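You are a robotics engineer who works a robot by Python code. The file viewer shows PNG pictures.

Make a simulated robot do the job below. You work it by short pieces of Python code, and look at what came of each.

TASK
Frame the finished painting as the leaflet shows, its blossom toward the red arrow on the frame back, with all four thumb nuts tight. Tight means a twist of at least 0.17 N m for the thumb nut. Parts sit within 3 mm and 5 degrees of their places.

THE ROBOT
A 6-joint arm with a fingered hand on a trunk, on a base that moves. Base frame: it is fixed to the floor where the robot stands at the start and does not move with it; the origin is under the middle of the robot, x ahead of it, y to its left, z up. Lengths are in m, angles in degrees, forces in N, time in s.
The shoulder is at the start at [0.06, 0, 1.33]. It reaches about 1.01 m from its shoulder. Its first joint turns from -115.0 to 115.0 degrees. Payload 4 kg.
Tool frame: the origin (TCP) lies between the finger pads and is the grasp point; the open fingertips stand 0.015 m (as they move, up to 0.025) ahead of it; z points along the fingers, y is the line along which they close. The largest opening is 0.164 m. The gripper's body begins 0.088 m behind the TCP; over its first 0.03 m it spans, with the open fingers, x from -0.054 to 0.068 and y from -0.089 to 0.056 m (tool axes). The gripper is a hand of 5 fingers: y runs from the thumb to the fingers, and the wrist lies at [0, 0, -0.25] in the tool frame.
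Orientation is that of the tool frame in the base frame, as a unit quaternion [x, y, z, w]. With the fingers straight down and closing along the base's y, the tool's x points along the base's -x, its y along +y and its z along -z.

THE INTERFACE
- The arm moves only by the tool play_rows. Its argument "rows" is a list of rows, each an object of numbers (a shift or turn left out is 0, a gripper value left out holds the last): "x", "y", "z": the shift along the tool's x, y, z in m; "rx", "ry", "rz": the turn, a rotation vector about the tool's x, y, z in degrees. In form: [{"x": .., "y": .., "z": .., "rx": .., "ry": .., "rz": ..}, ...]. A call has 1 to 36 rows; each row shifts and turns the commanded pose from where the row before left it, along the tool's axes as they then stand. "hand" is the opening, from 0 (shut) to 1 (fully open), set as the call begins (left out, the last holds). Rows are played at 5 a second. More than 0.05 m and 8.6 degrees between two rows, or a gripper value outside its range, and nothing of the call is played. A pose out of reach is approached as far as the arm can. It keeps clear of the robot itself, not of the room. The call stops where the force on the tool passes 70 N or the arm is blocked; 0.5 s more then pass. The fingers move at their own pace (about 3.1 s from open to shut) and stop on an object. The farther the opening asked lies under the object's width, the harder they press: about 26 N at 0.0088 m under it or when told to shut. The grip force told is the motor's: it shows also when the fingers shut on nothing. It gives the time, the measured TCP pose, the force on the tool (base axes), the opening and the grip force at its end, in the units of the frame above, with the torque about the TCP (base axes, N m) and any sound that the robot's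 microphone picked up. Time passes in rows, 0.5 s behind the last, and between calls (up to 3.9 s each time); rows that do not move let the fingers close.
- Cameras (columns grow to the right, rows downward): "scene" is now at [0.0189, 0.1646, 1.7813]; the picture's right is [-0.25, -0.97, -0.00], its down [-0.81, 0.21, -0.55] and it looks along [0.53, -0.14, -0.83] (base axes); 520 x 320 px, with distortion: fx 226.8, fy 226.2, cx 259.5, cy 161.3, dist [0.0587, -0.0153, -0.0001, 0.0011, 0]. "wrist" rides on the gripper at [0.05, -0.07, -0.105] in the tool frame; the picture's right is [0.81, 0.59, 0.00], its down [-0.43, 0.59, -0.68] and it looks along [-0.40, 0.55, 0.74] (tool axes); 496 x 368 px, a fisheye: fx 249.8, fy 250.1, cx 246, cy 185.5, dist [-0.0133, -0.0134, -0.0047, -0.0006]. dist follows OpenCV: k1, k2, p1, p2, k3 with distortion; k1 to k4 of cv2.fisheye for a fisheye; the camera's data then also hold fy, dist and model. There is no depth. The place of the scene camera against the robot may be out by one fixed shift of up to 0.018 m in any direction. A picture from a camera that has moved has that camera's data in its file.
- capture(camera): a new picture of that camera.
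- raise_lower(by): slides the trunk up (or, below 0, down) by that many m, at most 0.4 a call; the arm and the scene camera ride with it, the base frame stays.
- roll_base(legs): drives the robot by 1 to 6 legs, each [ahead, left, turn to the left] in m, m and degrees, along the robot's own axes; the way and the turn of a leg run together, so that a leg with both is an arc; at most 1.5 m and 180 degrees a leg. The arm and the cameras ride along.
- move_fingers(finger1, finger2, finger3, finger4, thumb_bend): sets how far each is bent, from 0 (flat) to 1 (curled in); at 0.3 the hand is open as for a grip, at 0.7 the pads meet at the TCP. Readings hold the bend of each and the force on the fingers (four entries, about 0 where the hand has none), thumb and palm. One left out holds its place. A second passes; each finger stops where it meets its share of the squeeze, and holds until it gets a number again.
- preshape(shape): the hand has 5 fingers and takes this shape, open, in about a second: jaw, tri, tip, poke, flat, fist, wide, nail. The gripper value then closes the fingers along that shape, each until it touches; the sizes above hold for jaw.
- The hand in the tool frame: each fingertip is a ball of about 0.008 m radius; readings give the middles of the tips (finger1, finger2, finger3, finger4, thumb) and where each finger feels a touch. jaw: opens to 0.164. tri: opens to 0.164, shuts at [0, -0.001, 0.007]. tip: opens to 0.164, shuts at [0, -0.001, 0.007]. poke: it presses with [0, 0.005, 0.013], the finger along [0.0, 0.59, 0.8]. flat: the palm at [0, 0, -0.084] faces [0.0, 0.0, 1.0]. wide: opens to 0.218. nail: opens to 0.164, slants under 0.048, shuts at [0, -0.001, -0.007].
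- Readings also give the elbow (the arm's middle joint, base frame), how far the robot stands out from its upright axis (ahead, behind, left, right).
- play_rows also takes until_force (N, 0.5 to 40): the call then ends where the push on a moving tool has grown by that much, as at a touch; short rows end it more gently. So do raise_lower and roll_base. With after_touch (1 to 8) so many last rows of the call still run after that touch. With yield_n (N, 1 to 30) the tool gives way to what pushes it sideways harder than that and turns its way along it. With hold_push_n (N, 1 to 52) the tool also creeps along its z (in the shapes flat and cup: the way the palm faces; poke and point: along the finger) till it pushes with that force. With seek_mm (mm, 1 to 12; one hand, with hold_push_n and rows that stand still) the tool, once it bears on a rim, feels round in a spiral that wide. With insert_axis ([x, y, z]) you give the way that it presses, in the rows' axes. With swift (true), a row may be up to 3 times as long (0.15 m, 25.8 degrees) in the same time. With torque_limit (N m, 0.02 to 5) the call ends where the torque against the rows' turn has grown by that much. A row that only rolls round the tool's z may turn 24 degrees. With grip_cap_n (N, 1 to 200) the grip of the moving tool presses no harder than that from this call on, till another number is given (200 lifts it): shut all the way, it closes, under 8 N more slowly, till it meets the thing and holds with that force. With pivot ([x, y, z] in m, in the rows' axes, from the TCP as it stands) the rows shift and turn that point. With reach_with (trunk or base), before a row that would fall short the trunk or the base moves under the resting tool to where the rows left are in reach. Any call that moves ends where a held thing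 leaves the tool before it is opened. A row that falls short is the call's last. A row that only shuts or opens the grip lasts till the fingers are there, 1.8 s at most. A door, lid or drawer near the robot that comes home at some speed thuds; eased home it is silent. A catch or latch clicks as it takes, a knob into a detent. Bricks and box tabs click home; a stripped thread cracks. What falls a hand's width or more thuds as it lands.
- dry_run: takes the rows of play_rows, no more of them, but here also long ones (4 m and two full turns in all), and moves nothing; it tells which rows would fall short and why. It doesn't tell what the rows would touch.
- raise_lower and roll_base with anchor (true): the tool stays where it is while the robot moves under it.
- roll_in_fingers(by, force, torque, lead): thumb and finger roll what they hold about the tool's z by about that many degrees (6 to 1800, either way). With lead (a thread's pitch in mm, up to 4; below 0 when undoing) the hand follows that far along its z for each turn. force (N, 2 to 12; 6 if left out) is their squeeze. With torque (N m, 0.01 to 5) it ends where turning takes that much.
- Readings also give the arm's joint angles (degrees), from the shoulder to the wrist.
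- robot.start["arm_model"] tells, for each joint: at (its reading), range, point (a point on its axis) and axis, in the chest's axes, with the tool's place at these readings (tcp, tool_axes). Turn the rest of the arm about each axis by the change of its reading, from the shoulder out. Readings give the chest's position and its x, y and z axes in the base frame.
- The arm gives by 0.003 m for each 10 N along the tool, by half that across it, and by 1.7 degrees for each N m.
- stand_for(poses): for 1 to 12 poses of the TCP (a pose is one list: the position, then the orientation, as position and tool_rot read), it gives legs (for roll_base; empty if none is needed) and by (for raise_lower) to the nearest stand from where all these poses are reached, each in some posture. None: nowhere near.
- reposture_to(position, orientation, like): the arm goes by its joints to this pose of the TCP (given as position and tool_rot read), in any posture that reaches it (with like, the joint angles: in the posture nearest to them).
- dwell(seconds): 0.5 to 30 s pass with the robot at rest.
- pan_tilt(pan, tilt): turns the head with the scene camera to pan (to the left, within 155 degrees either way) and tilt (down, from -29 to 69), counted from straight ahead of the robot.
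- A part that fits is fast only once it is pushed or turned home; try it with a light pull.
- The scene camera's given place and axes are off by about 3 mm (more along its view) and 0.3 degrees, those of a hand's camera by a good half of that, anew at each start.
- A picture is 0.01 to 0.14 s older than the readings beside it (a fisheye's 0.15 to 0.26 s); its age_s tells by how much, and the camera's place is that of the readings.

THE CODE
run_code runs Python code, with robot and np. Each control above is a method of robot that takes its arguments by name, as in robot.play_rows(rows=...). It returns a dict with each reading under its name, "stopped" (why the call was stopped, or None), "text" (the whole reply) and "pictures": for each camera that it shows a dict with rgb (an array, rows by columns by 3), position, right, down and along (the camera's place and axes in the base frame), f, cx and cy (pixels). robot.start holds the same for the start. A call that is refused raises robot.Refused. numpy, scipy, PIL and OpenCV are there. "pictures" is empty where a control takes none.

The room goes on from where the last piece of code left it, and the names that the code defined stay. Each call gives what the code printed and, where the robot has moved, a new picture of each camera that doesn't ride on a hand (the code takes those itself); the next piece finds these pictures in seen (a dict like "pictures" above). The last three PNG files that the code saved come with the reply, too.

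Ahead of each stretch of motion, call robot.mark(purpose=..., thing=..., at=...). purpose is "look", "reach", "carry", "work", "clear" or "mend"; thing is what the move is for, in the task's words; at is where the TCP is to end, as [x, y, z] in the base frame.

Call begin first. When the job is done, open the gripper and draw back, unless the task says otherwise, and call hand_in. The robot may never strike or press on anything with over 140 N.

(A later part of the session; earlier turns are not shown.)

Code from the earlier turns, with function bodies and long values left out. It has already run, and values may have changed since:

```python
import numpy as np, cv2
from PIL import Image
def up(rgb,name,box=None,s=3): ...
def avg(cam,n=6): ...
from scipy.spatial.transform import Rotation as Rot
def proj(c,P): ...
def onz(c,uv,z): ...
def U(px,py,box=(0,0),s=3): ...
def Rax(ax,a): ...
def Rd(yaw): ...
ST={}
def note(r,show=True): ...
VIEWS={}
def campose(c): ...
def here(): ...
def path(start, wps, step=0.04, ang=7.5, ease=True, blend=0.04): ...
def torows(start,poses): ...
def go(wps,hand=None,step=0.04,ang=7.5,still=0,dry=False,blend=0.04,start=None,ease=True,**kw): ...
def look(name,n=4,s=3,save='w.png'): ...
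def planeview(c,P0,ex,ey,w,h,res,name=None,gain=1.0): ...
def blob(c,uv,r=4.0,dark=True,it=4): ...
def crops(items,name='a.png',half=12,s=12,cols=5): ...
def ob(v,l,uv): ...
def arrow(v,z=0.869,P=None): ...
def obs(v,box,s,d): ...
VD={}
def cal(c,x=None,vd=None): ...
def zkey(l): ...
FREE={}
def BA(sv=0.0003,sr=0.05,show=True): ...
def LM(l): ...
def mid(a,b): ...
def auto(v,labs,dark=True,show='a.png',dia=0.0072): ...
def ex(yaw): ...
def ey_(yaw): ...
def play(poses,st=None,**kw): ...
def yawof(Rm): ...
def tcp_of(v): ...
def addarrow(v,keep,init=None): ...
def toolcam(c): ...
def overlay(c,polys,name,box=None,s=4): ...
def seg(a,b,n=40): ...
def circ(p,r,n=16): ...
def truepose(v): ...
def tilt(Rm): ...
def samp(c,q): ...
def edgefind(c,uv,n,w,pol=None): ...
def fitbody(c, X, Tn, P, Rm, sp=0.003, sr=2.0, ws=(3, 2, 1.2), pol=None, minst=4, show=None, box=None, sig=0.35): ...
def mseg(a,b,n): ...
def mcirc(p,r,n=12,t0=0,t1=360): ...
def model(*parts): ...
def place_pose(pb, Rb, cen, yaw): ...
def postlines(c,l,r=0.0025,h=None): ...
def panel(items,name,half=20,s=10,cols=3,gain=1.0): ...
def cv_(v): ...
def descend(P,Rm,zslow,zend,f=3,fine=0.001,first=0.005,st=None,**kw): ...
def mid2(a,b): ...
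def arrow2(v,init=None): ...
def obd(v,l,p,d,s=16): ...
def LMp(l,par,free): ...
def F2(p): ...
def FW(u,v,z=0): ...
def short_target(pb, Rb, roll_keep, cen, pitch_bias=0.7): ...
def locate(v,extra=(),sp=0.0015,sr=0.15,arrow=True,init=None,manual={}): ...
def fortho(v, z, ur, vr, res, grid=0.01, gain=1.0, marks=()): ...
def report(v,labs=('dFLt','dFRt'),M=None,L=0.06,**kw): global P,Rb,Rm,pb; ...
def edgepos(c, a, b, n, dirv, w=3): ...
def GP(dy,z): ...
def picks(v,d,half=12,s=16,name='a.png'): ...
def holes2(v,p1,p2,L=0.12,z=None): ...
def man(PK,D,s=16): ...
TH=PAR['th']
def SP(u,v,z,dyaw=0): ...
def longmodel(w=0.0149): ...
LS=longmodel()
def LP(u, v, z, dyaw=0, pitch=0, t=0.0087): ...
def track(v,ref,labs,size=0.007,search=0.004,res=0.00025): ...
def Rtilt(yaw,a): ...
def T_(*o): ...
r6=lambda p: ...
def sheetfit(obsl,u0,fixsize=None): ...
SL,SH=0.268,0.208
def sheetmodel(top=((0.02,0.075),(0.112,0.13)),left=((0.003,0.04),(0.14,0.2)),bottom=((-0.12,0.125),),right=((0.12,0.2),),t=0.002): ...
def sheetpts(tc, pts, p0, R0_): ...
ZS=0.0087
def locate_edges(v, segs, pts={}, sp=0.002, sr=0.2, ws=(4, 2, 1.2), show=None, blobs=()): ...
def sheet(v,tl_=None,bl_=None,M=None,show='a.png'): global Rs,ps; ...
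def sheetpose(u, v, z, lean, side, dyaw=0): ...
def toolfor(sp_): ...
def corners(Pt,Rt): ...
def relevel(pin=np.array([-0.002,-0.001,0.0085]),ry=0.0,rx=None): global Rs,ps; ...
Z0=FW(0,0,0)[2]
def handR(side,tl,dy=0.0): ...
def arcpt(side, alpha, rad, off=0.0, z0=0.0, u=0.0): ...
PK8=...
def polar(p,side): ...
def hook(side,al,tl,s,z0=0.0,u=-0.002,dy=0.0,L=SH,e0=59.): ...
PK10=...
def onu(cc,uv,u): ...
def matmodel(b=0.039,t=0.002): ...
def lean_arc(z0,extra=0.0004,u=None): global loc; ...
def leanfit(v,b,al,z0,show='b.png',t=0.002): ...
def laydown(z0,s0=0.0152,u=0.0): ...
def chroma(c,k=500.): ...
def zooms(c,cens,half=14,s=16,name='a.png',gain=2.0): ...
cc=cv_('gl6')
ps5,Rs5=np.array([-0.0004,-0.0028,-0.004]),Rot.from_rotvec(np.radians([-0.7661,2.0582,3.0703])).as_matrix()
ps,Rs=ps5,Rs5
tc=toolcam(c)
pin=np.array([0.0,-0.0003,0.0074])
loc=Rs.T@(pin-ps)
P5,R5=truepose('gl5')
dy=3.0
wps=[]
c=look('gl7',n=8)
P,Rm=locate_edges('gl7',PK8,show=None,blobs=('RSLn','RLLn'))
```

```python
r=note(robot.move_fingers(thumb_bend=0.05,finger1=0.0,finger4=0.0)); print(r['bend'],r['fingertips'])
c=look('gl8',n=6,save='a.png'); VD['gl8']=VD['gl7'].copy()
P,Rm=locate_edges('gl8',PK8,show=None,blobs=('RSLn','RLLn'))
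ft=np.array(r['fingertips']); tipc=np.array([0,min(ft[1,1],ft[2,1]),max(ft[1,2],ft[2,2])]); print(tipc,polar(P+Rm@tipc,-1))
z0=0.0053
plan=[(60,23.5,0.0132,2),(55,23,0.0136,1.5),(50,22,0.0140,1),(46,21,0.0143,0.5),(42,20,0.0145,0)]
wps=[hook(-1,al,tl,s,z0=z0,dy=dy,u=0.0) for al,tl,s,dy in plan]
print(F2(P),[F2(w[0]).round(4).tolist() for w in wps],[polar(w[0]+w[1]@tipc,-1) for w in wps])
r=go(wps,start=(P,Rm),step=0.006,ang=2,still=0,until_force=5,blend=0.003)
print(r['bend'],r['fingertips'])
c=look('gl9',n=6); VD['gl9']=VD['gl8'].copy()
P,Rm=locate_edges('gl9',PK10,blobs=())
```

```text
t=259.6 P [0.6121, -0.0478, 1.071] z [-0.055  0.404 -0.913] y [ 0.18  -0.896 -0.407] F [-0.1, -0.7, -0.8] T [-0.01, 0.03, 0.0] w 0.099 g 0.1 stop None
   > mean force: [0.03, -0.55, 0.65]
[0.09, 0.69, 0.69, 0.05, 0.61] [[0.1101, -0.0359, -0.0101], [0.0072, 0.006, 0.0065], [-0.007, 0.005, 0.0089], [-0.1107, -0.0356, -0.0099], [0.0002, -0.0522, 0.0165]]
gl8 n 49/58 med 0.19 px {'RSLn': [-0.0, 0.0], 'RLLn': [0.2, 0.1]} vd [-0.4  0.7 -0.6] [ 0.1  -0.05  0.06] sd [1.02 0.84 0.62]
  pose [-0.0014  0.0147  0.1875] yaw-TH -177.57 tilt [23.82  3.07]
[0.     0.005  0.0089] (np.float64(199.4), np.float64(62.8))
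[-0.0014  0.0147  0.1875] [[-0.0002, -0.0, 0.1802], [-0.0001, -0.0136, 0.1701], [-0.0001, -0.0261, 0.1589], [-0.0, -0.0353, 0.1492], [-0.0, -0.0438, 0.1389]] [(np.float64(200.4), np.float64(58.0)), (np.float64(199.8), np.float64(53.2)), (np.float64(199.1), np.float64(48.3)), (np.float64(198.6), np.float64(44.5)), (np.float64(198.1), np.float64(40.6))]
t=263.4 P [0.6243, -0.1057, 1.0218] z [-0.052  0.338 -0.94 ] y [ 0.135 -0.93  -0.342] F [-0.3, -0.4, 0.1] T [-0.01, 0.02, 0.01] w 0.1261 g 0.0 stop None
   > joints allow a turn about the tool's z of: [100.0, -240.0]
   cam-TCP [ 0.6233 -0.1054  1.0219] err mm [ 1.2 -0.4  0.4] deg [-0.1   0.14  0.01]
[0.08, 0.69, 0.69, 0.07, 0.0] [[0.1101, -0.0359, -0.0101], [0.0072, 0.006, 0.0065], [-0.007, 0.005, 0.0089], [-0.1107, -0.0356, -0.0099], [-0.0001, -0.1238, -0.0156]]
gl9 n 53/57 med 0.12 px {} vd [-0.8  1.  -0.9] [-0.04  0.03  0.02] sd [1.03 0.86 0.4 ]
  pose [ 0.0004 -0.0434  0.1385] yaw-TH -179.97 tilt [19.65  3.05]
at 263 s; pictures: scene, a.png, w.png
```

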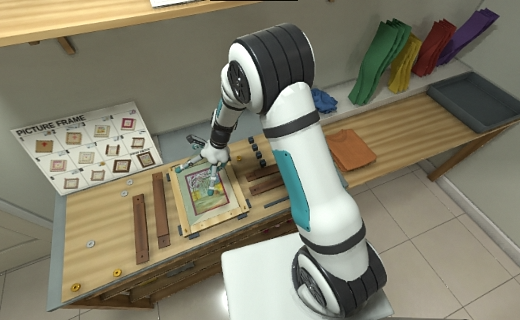

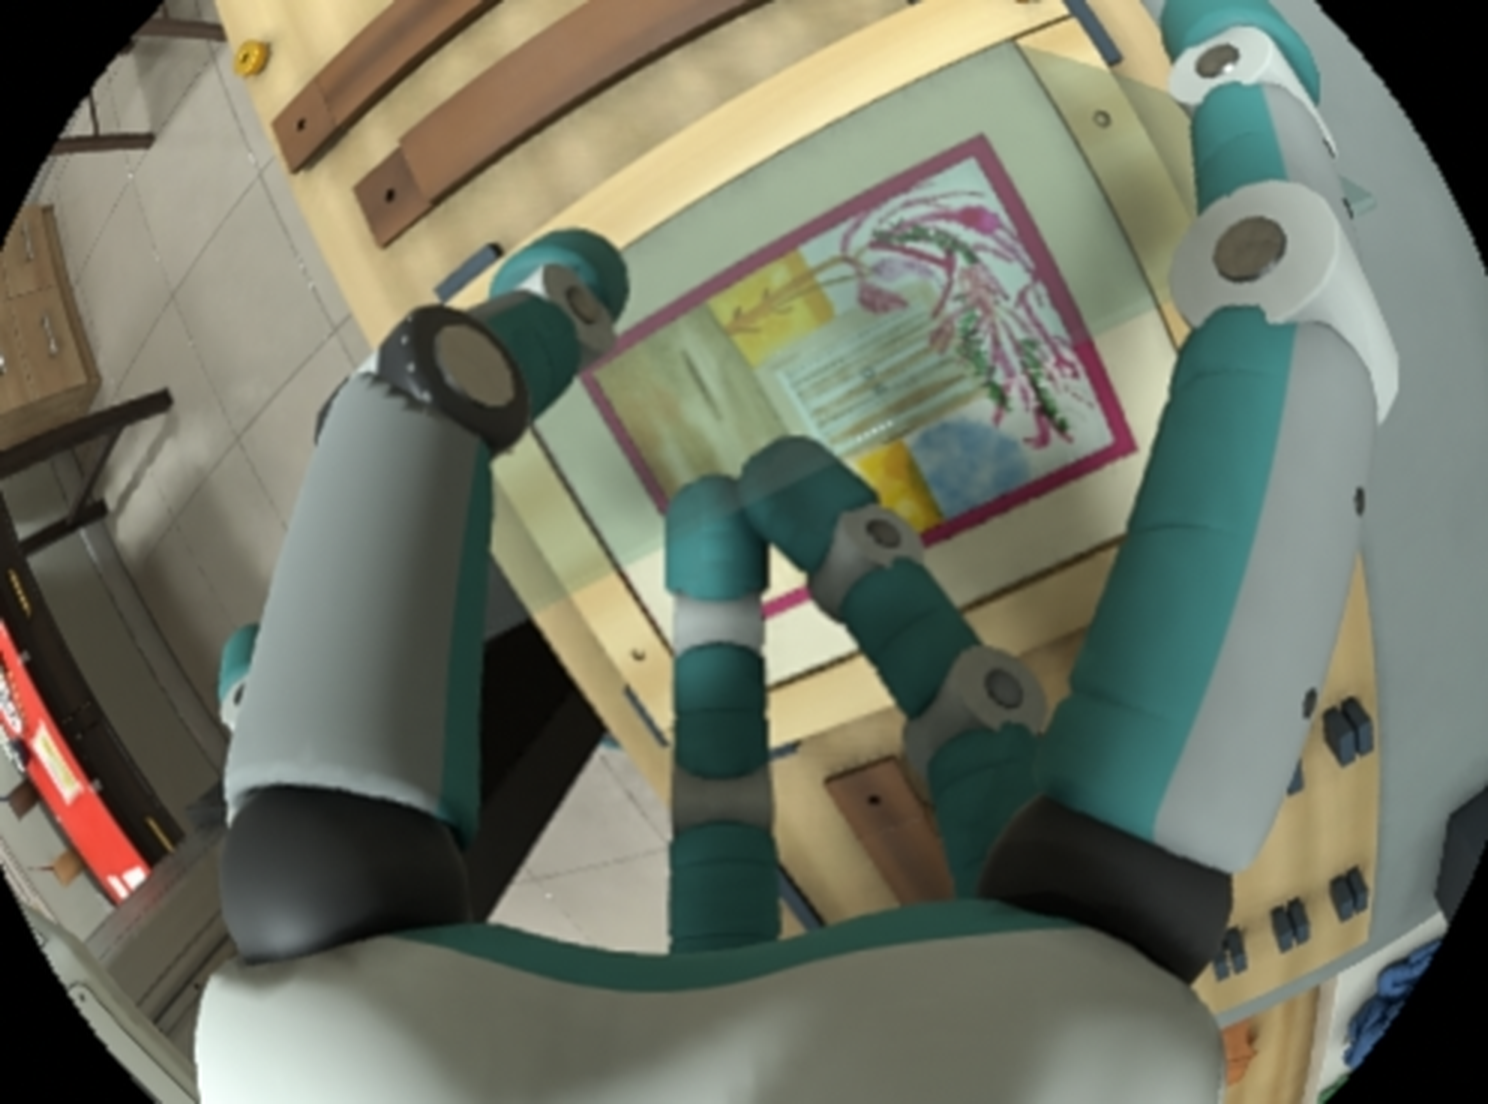

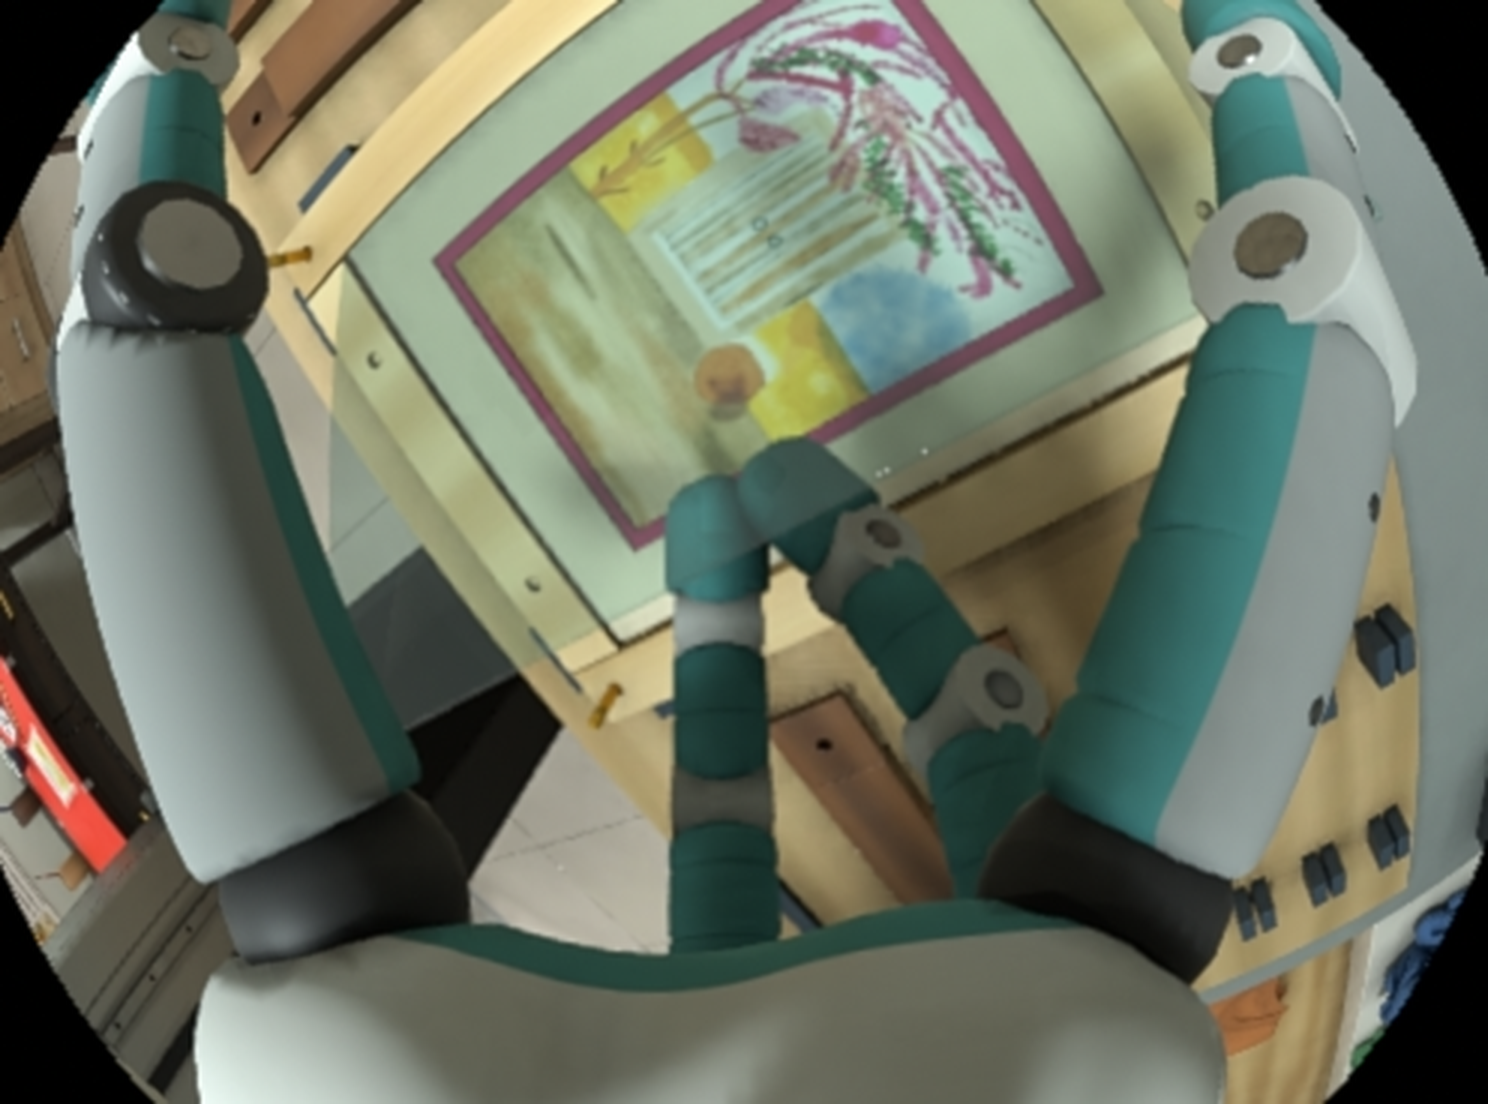

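```python
wl=laydown(z0,s0=0.0145); print([F2(w[0]+w[1]@tipc).round(4).tolist() for w in wl])
st=((P+wps[-1][0])/2,Rm)
poses=path(st,wl[:-2],0.0055,2,True,0.002)+path(wl[-3],wl[-2:],0.003,1,False,0.002); print(len(poses))
r=play(poses,st,still=2,until_force=5)
c=look('gl10',n=6)
up(avg('scene',4)['rgb'],'s.png',(150,130,280,250),8)
```

```text
[[-0.0, -0.0542, 0.1179], [0.0, -0.065, 0.103], [0.0, -0.0748, 0.0876], [-0.0, -0.0836, 0.0716], [0.0, -0.0911, 0.0553], [-0.0, -0.0959, 0.0419], [-0.0, -0.0991, 0.0322], [0.0, -0.102, 0.0208], [-0.0, -0.1055, 0.019], [-0.0, -0.116, 0.019]]
31
t=270.4 P [0.6322, -0.1741, 0.9122] z [-0.013  0.123 -0.992] y [ 0.149 -0.981 -0.124] F [0.4, 0.7, 0.1] T [0.02, 0.01, -0.01] w 0.122 g 0.1 stop None
   > mean force: [0.2, -0.32, -0.1]
   > joints allow a turn about the tool's z of: [90.0, -250.0]
   cam-TCP [ 0.6334 -0.1737  0.9126] yaw -171.55
at 270 s; pictures: scene, w.png, s.png
```

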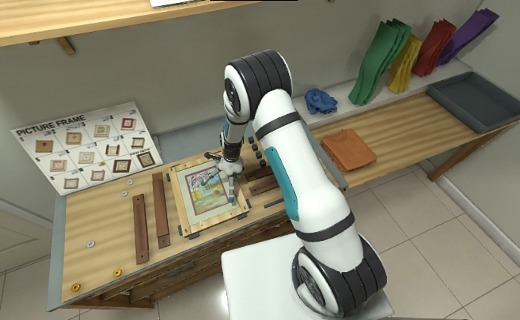

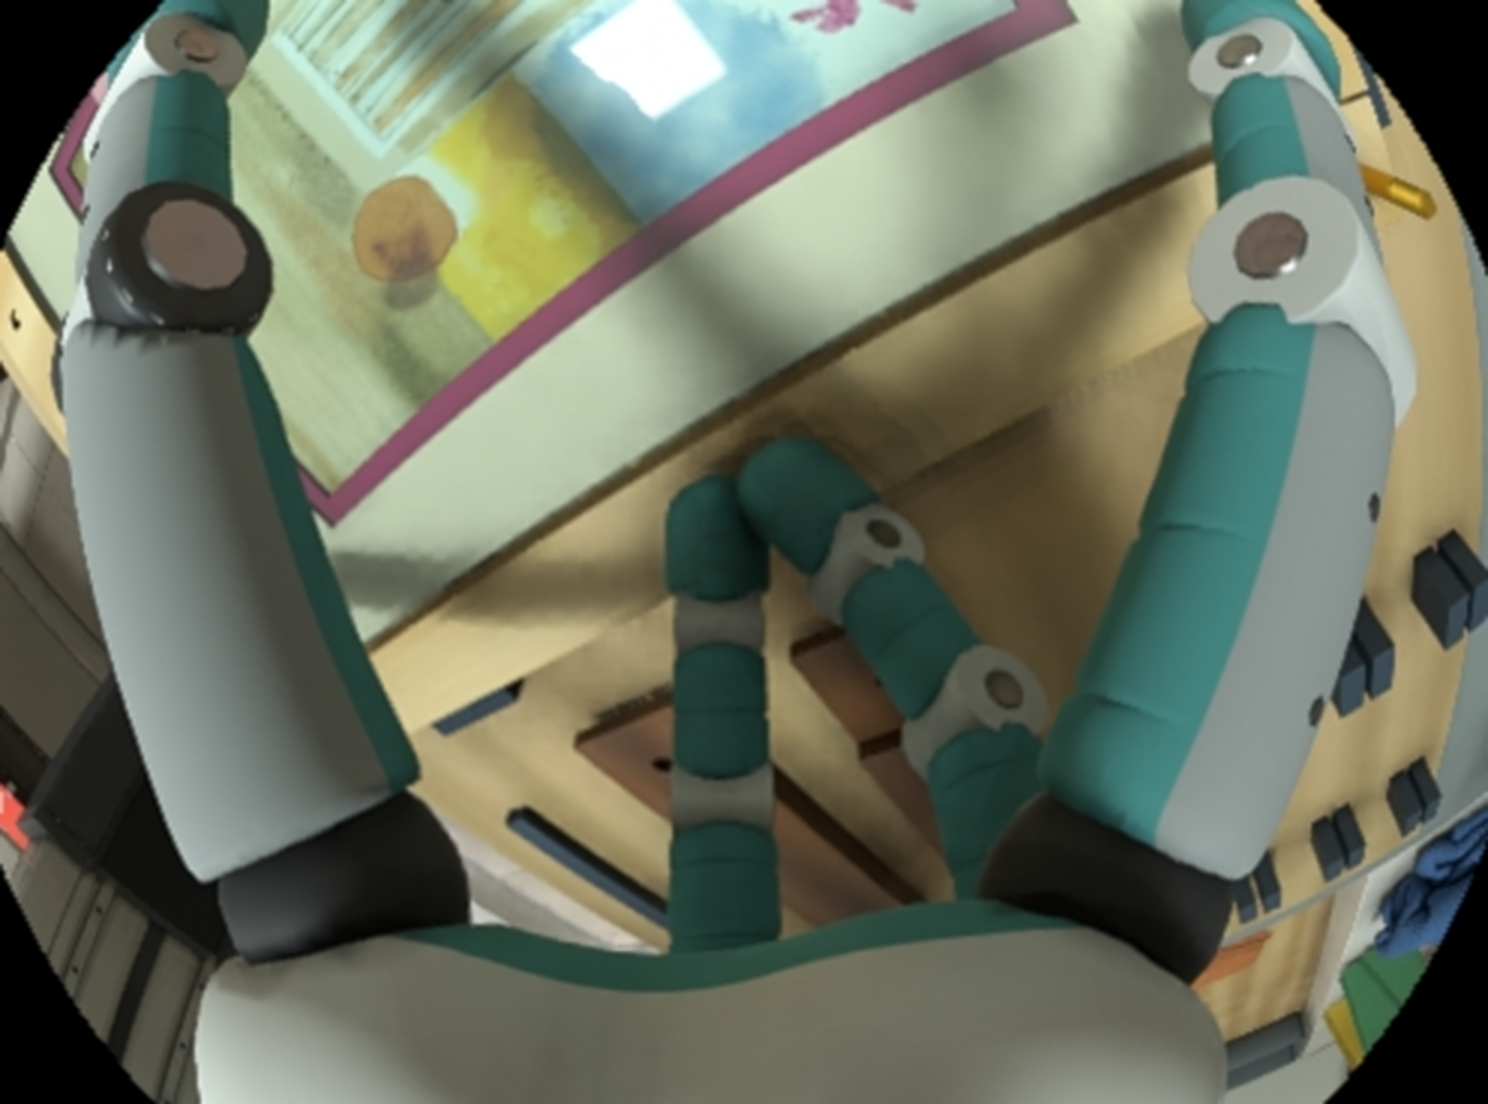

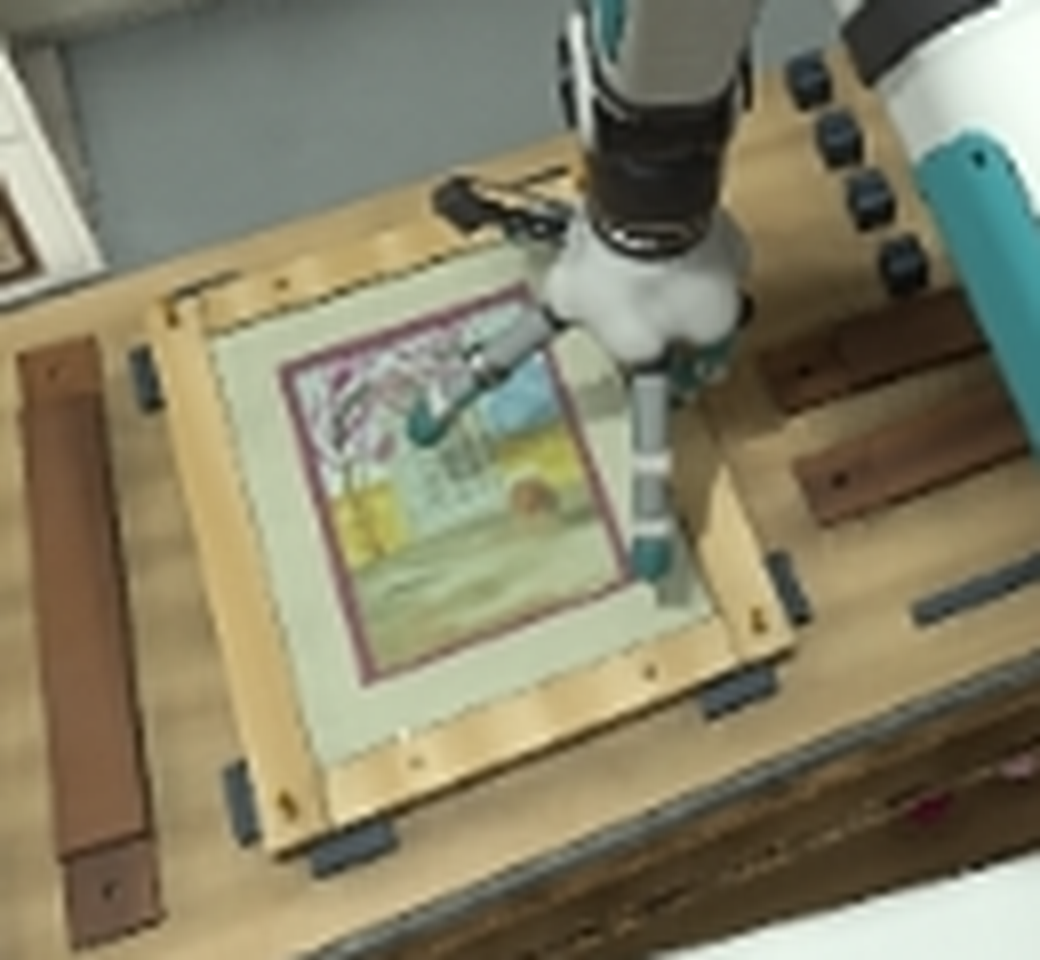

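```python
zooms(VIEWS['gl10'],[(450,590),(800,372),(1150,180),(30,275)],half=12,s=15,name='a.png',gain=1.8)
zooms(VIEWS['cr8'],[(450,600),(800,384),(1150,190),(30,280)],half=12,s=15,name='b.png',gain=1.8)
s4=avg('scene',8); up(chroma(s4,500)['rgb'],'c.png',(160,140,260,245),10)
```

```text
box (138, 184)
box (254, 112)
box (371, 48)
box (-2, 79)
box (138, 188)
box (254, 116)
box (371, 51)
box (-2, 81)
at 270 s; pictures: a.png, b.png, c.png
```

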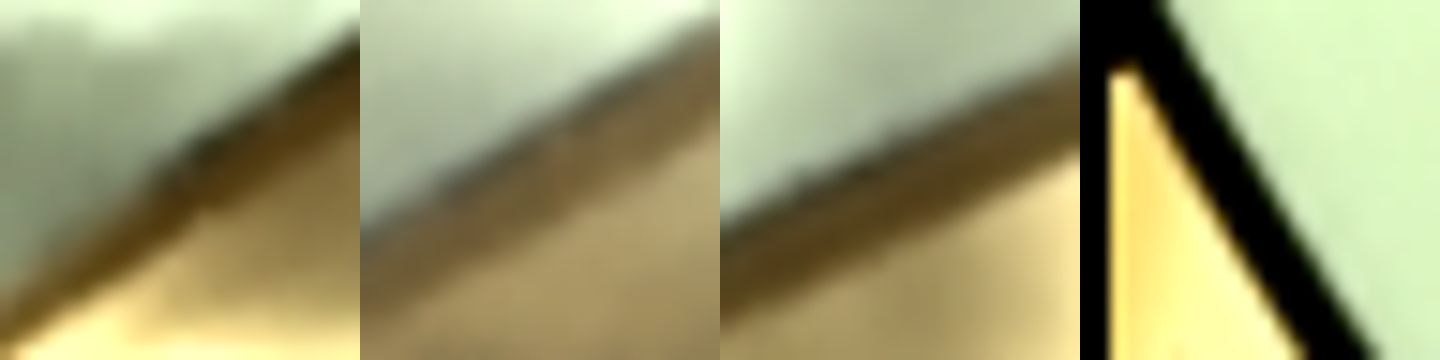

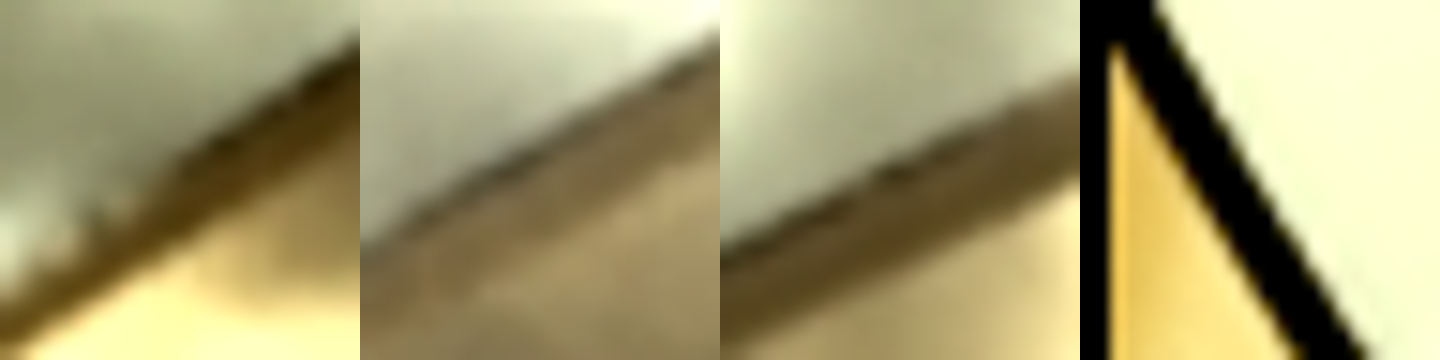

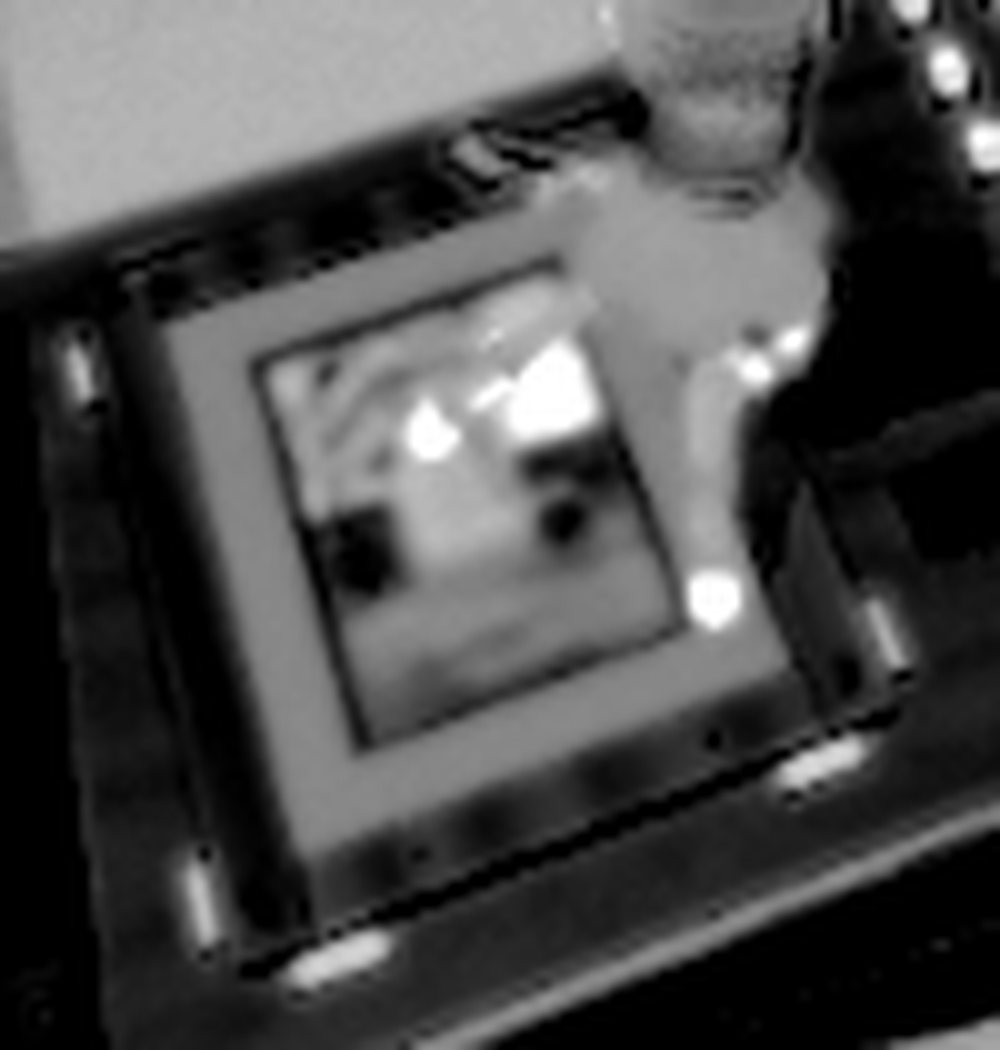

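```python
print({l:(F2(LM(l))*1e3).round(1).tolist() for l in FREE}) 
ims=[fortho('gl6',-0.0046,(-0.20,0.12),(0.15,0.34),0.0004,grid=0.02),fortho('cr5',-0.0046,(-0.20,0.12),(0.15,0.34),0.0004,grid=0.02),fortho('pt4',-0.0046,(-0.20,0.12),(0.15,0.34),0.0004,grid=0.02)]
Image.fromarray(np.hstack(ims)).save('a.png')
ims=[fortho('cr2',-0.0046,(-0.13,0.04),(-0.55,-0.17),0.0004,grid=0.02),fortho('gl9',-0.0046,(-0.13,0.04),(-0.55,-0.17),0.0004,grid=0.02),fortho('pk1',-0.0046,(-0.13,0.04),(-0.55,-0.17),0.0004,grid=0.02)]
Image.fromarray(np.vstack(ims)).save('b.png')
```

```text
{'L1f': [162.5, 505.2, -3.0], 'L1n': [-137.6, 505.2, -3.0], 'L2f': [168.3, 402.4, -3.0], 'L2n': [-131.8, 402.0, -3.0], 'RLLf': [150.9, 187.1, -4.7], 'RLLn': [-146.7, 209.0, -5.9], 'RLRl': [-10.0, -200.5, -5.1], 'RSLf': [67.1, 276.9, 0.6], 'RSLn': [-173.1, 287.7, 0.9], 'RSRl': [-85.9, -193.2, 2.3], 'Saf': [153.6, 458.2, -3.0], 'San': [34.0, 450.6, -3.0], 'Sbf': [7.5, 354.4, -3.0], 'Sbn': [-112.3, 354.1, -3.0], 'a0': [122.3, 0.0, 0.0], 'a1': [56.7, -53.8, 0.0], 'a3': [7.0, -16.0, 0.0], 'a4': [6.9, 16.2, 0.0], 'a6': [56.4, 53.8, 0.0], 'w1': [174.1, 304.1, -8.6], 'w2': [125.0, 330.5, -8.6], 'w3': [-46.8, 460.8, -8.6], 'a2': [56.6, -16.0, 0.0], 'a5': [56.5, 16.3, 0.0], 'cNR': [-165.0, -135.0, 0.0], 'n1': [107.6, -186.4, -2.6]}
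at 270 s; pictures: a.png, b.png
```

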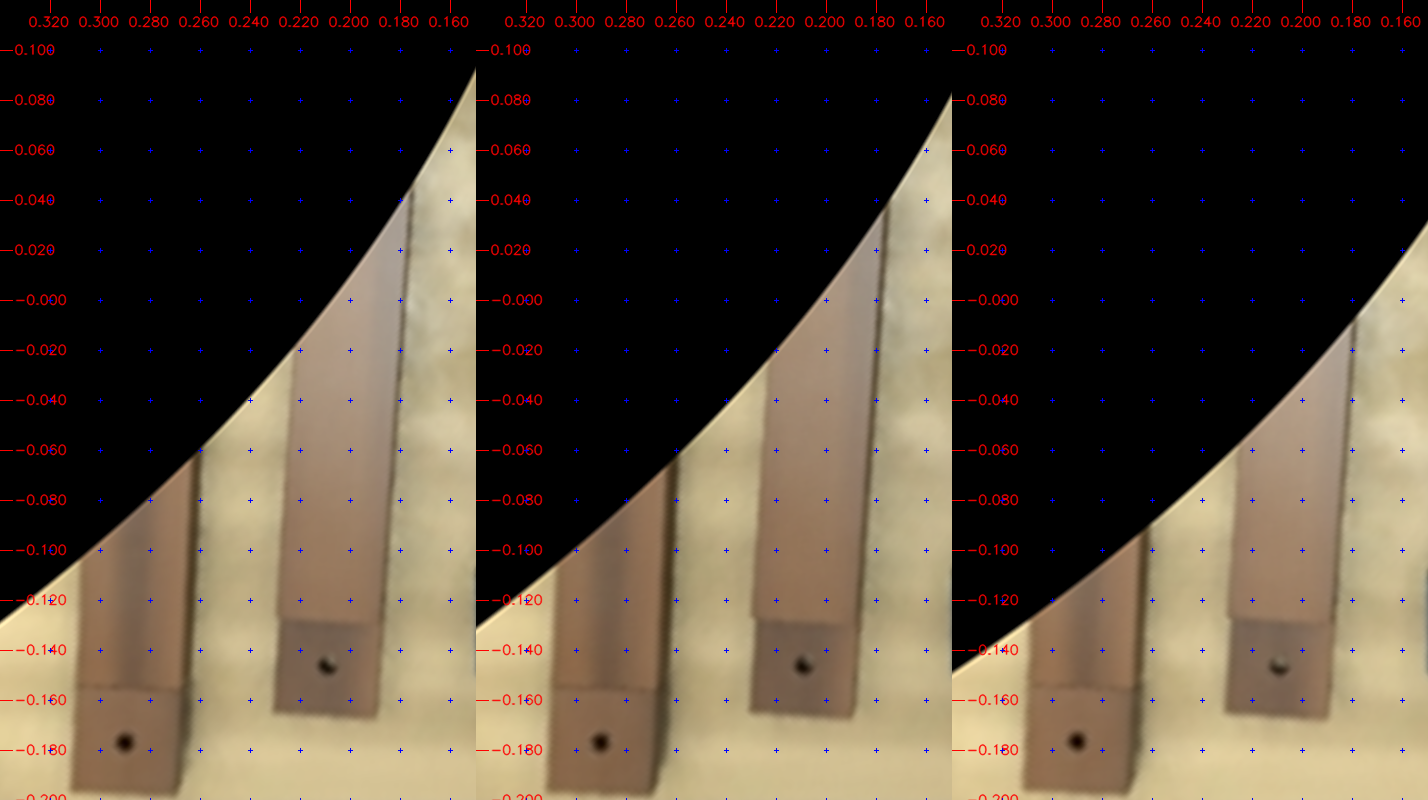

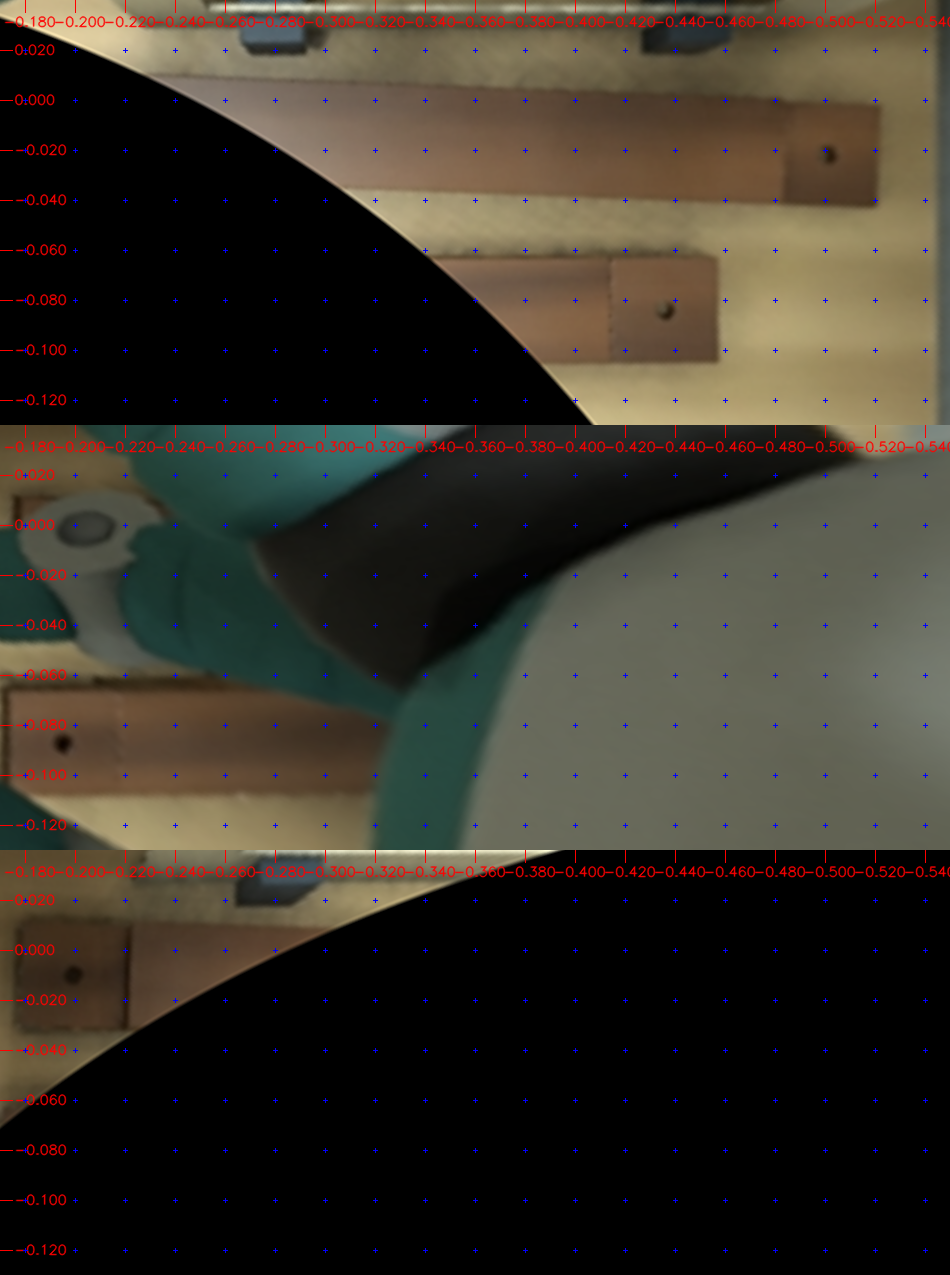

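```python
up(VIEWS['L2d']['rgb'],'a.png',None,3); up(VIEWS['Sb4']['rgb'],'b.png',None,3)
print(LS[0].round(4).tolist()[::6])
```

```text
[[0.045, 0.0149, 0.0], [0.0707, 0.0149, 0.0], [-0.0349, 0.0149, 0.0], [0.125, 0.0149, 0.0], [0.025, -0.0149, 0.0], [0.0577, -0.0149, 0.0], [0.125, -0.0149, 0.0], [0.165, -0.012, 0.0], [0.1535, 0.0, 0.0], [0.1468, 0.0015, 0.0], [0.1522, -0.0027, 0.0]]
at 270 s; pictures: a.png, b.png
```

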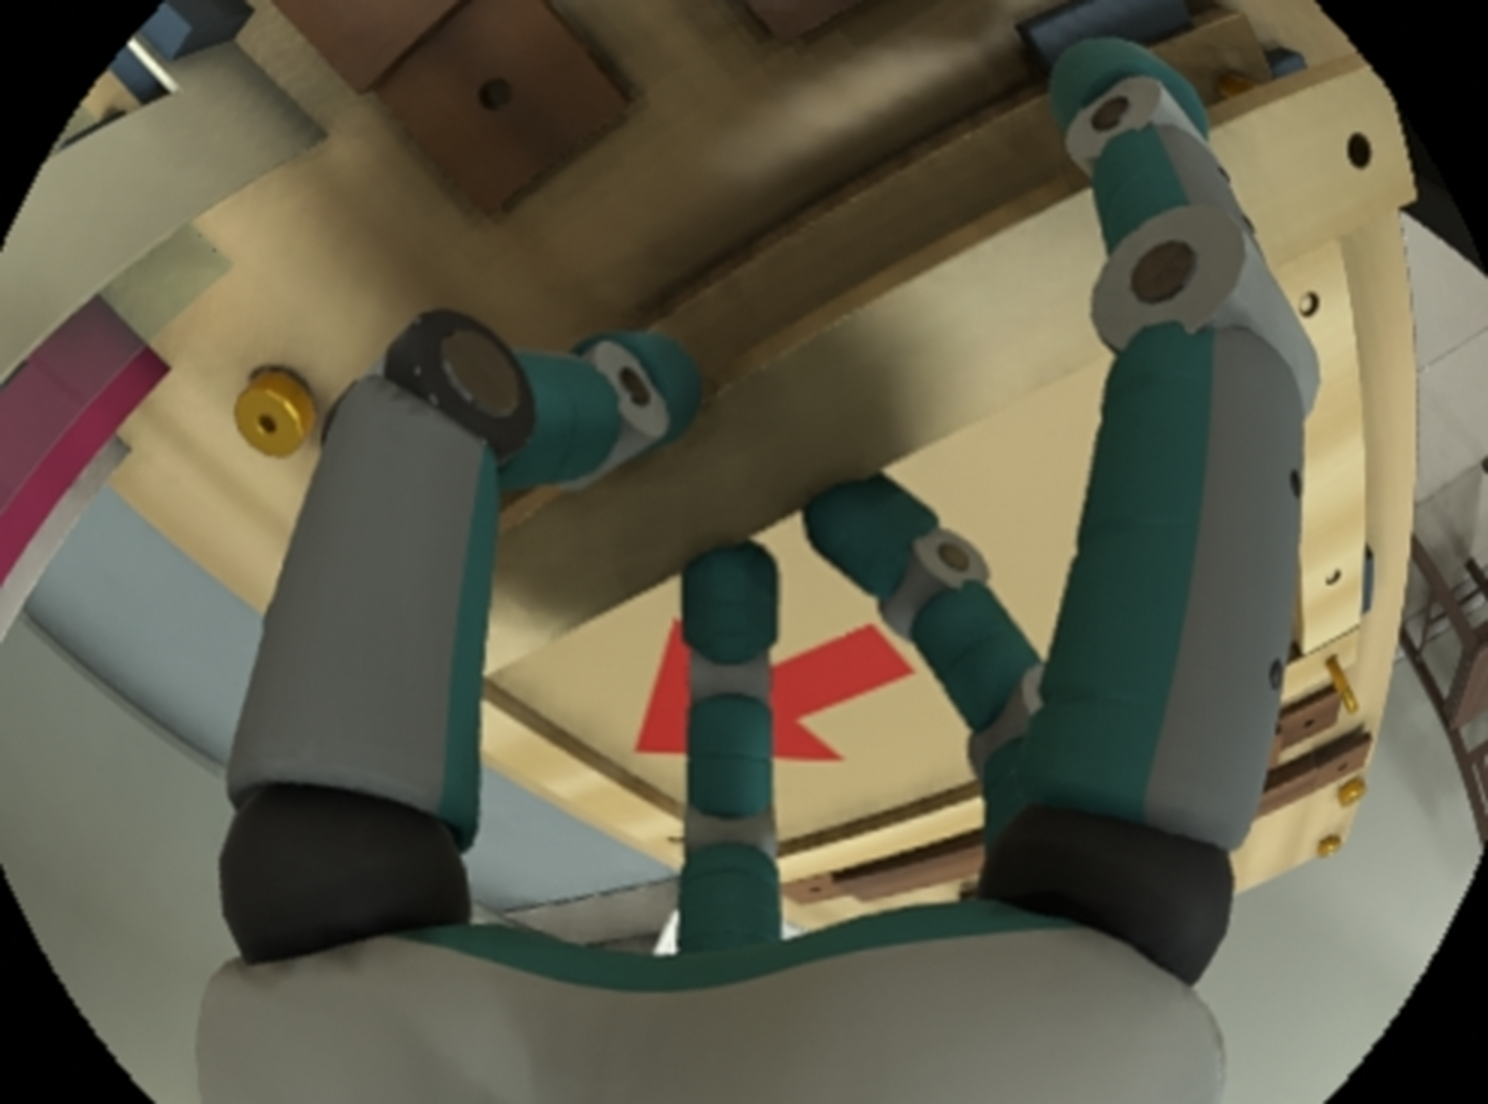

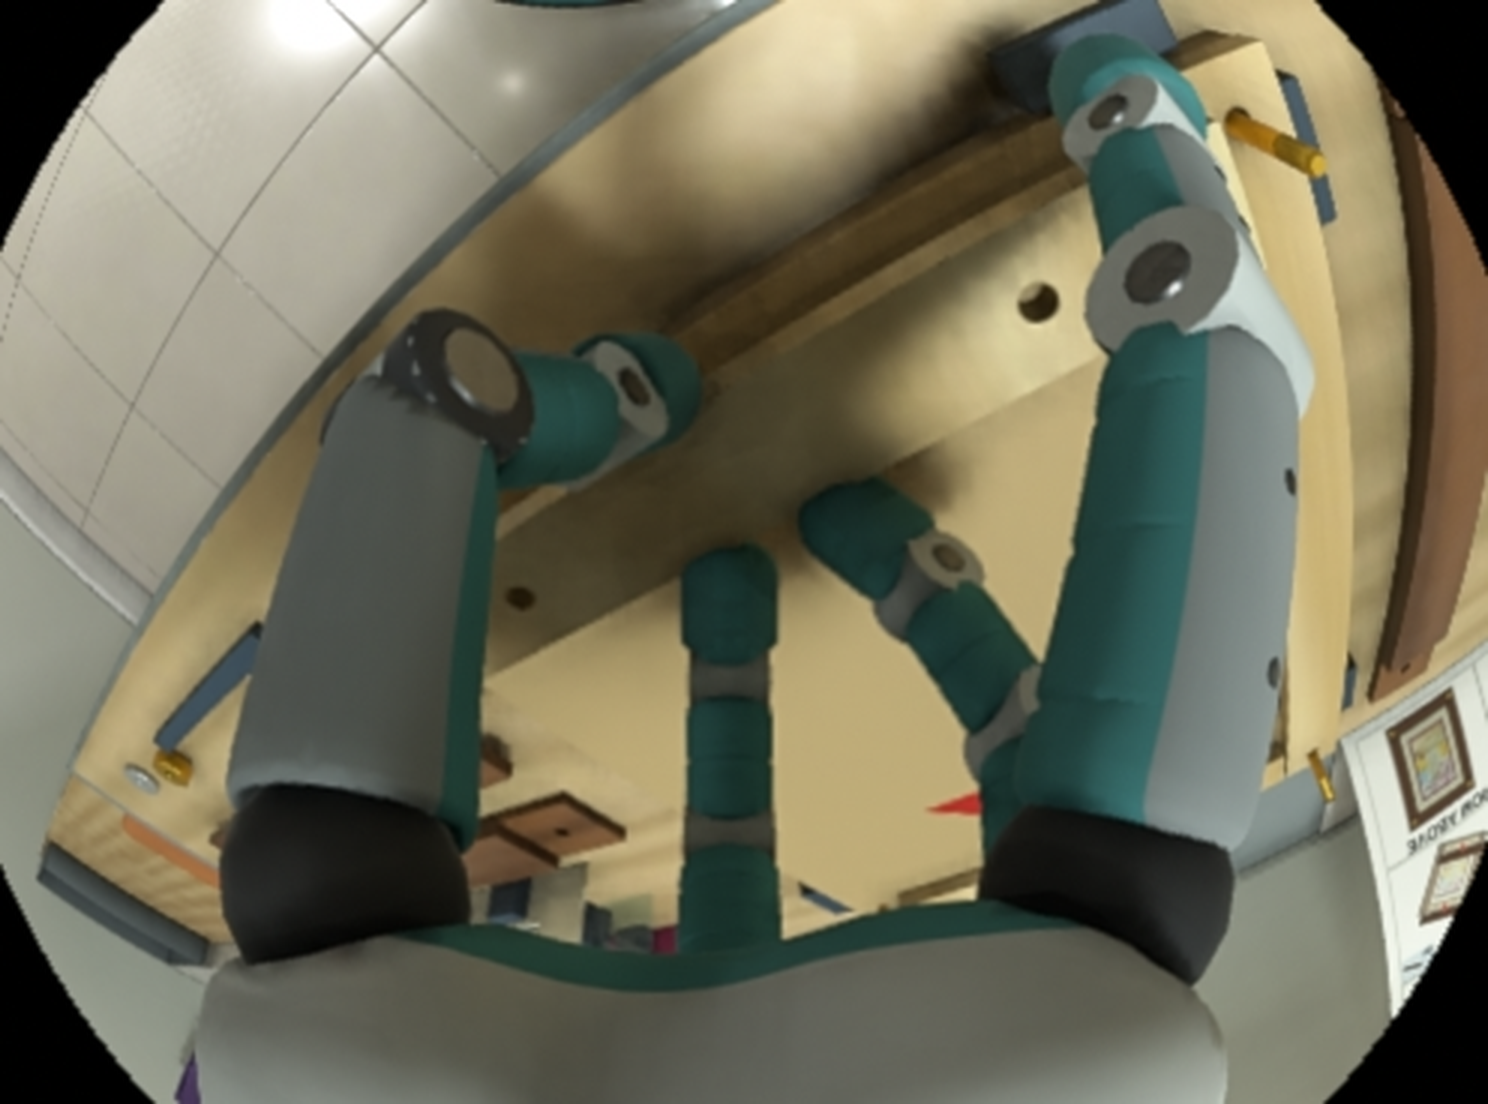

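```python
pts=[]
for v,p in [('cr2',(411,304)),('gl2',(338,223)),('gl3',(391,190)),('gl1',(367,212)),('cr3',(457,258))]:
    cc=cv_(v); uv=blob(cc,U(*p),4); pts.append(F2(onz(cc,uv,Z0-0.0053))); print(v,(pts[-1]*1e3).round(1))
hr=np.mean(pts,0); hl=F2(LM('RLRl')); cen=(hr+hl)/2; ang=np.degrees(np.arctan2(*(hl-hr)[[1,0]])); print(cen,ang,np.linalg.norm(hl-hr))
def barpose(cen,ang,z,yoff=0.0033):
    # tool +x points along the direction ang (frame coordinates)
    Rt=Rd(TH+ang-180); return FW(cen[0],cen[1],z)+Rt@[0,yoff,0],Rt
G=barpose(cen,ang,0.032); print(F2(G[0]),yawof(G[1])-TH)
robot.mark(purpose='reach',thing='long dark rail',at=[float(x) for x in barpose(cen,ang,0.004)[0]])
w1=(FW(0.0,-0.118,0.075),handR(-1,3)); w2=(FW(-0.012,-0.32,0.085),Rd(TH-100))
r=go([w1,w2,G],hand=0.33,step=0.03,ang=7,still=3,blend=0.03)
print(r['bend'],r['fingertips'])
c=look('Ra1',n=6)
```

```text
cr2 [ -21.9 -502.3   -5.3]
gl2 [ -23.3 -500.6   -5.3]
gl3 [ -22.8 -502.    -5.3]
gl1 [ -23.2 -501.2   -5.3]
cr3 [ -21.9 -502.5   -5.3]
[-0.0163 -0.3511 -0.0052] 87.6060059486618 0.3014637224289723
[-0.013  -0.3512  0.032 ] -92.3939940513382
t=274.5 P [0.6516, -0.4105, 0.9127] z [-0.     0.006 -1.   ] y [0.995 0.099 0.   ] F [0.5, -0.5, 0.6] T [0.04, 0.02, 0.0] w 0.0556 g 0.1 stop None
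   > mean force: [0.19, -0.29, 0.4]
   > joints allow a turn about the tool's z of: [180.0, -150.0]
   cam-TCP [ 0.652  -0.4093  0.9131] err mm [-1.3  1.7 -1.4] deg [ 0.28  0.04 -0.31]
[0.06, 0.57, 0.57, 0.02, 0.56] [[0.1092, -0.036, -0.007], [0.0212, 0.0283, 0.0063], [-0.0206, 0.0271, 0.0066], [-0.1094, -0.0351, -0.008], [-0.0005, -0.0359, 0.0063]]
at 275 s; pictures: scene, w.png
```

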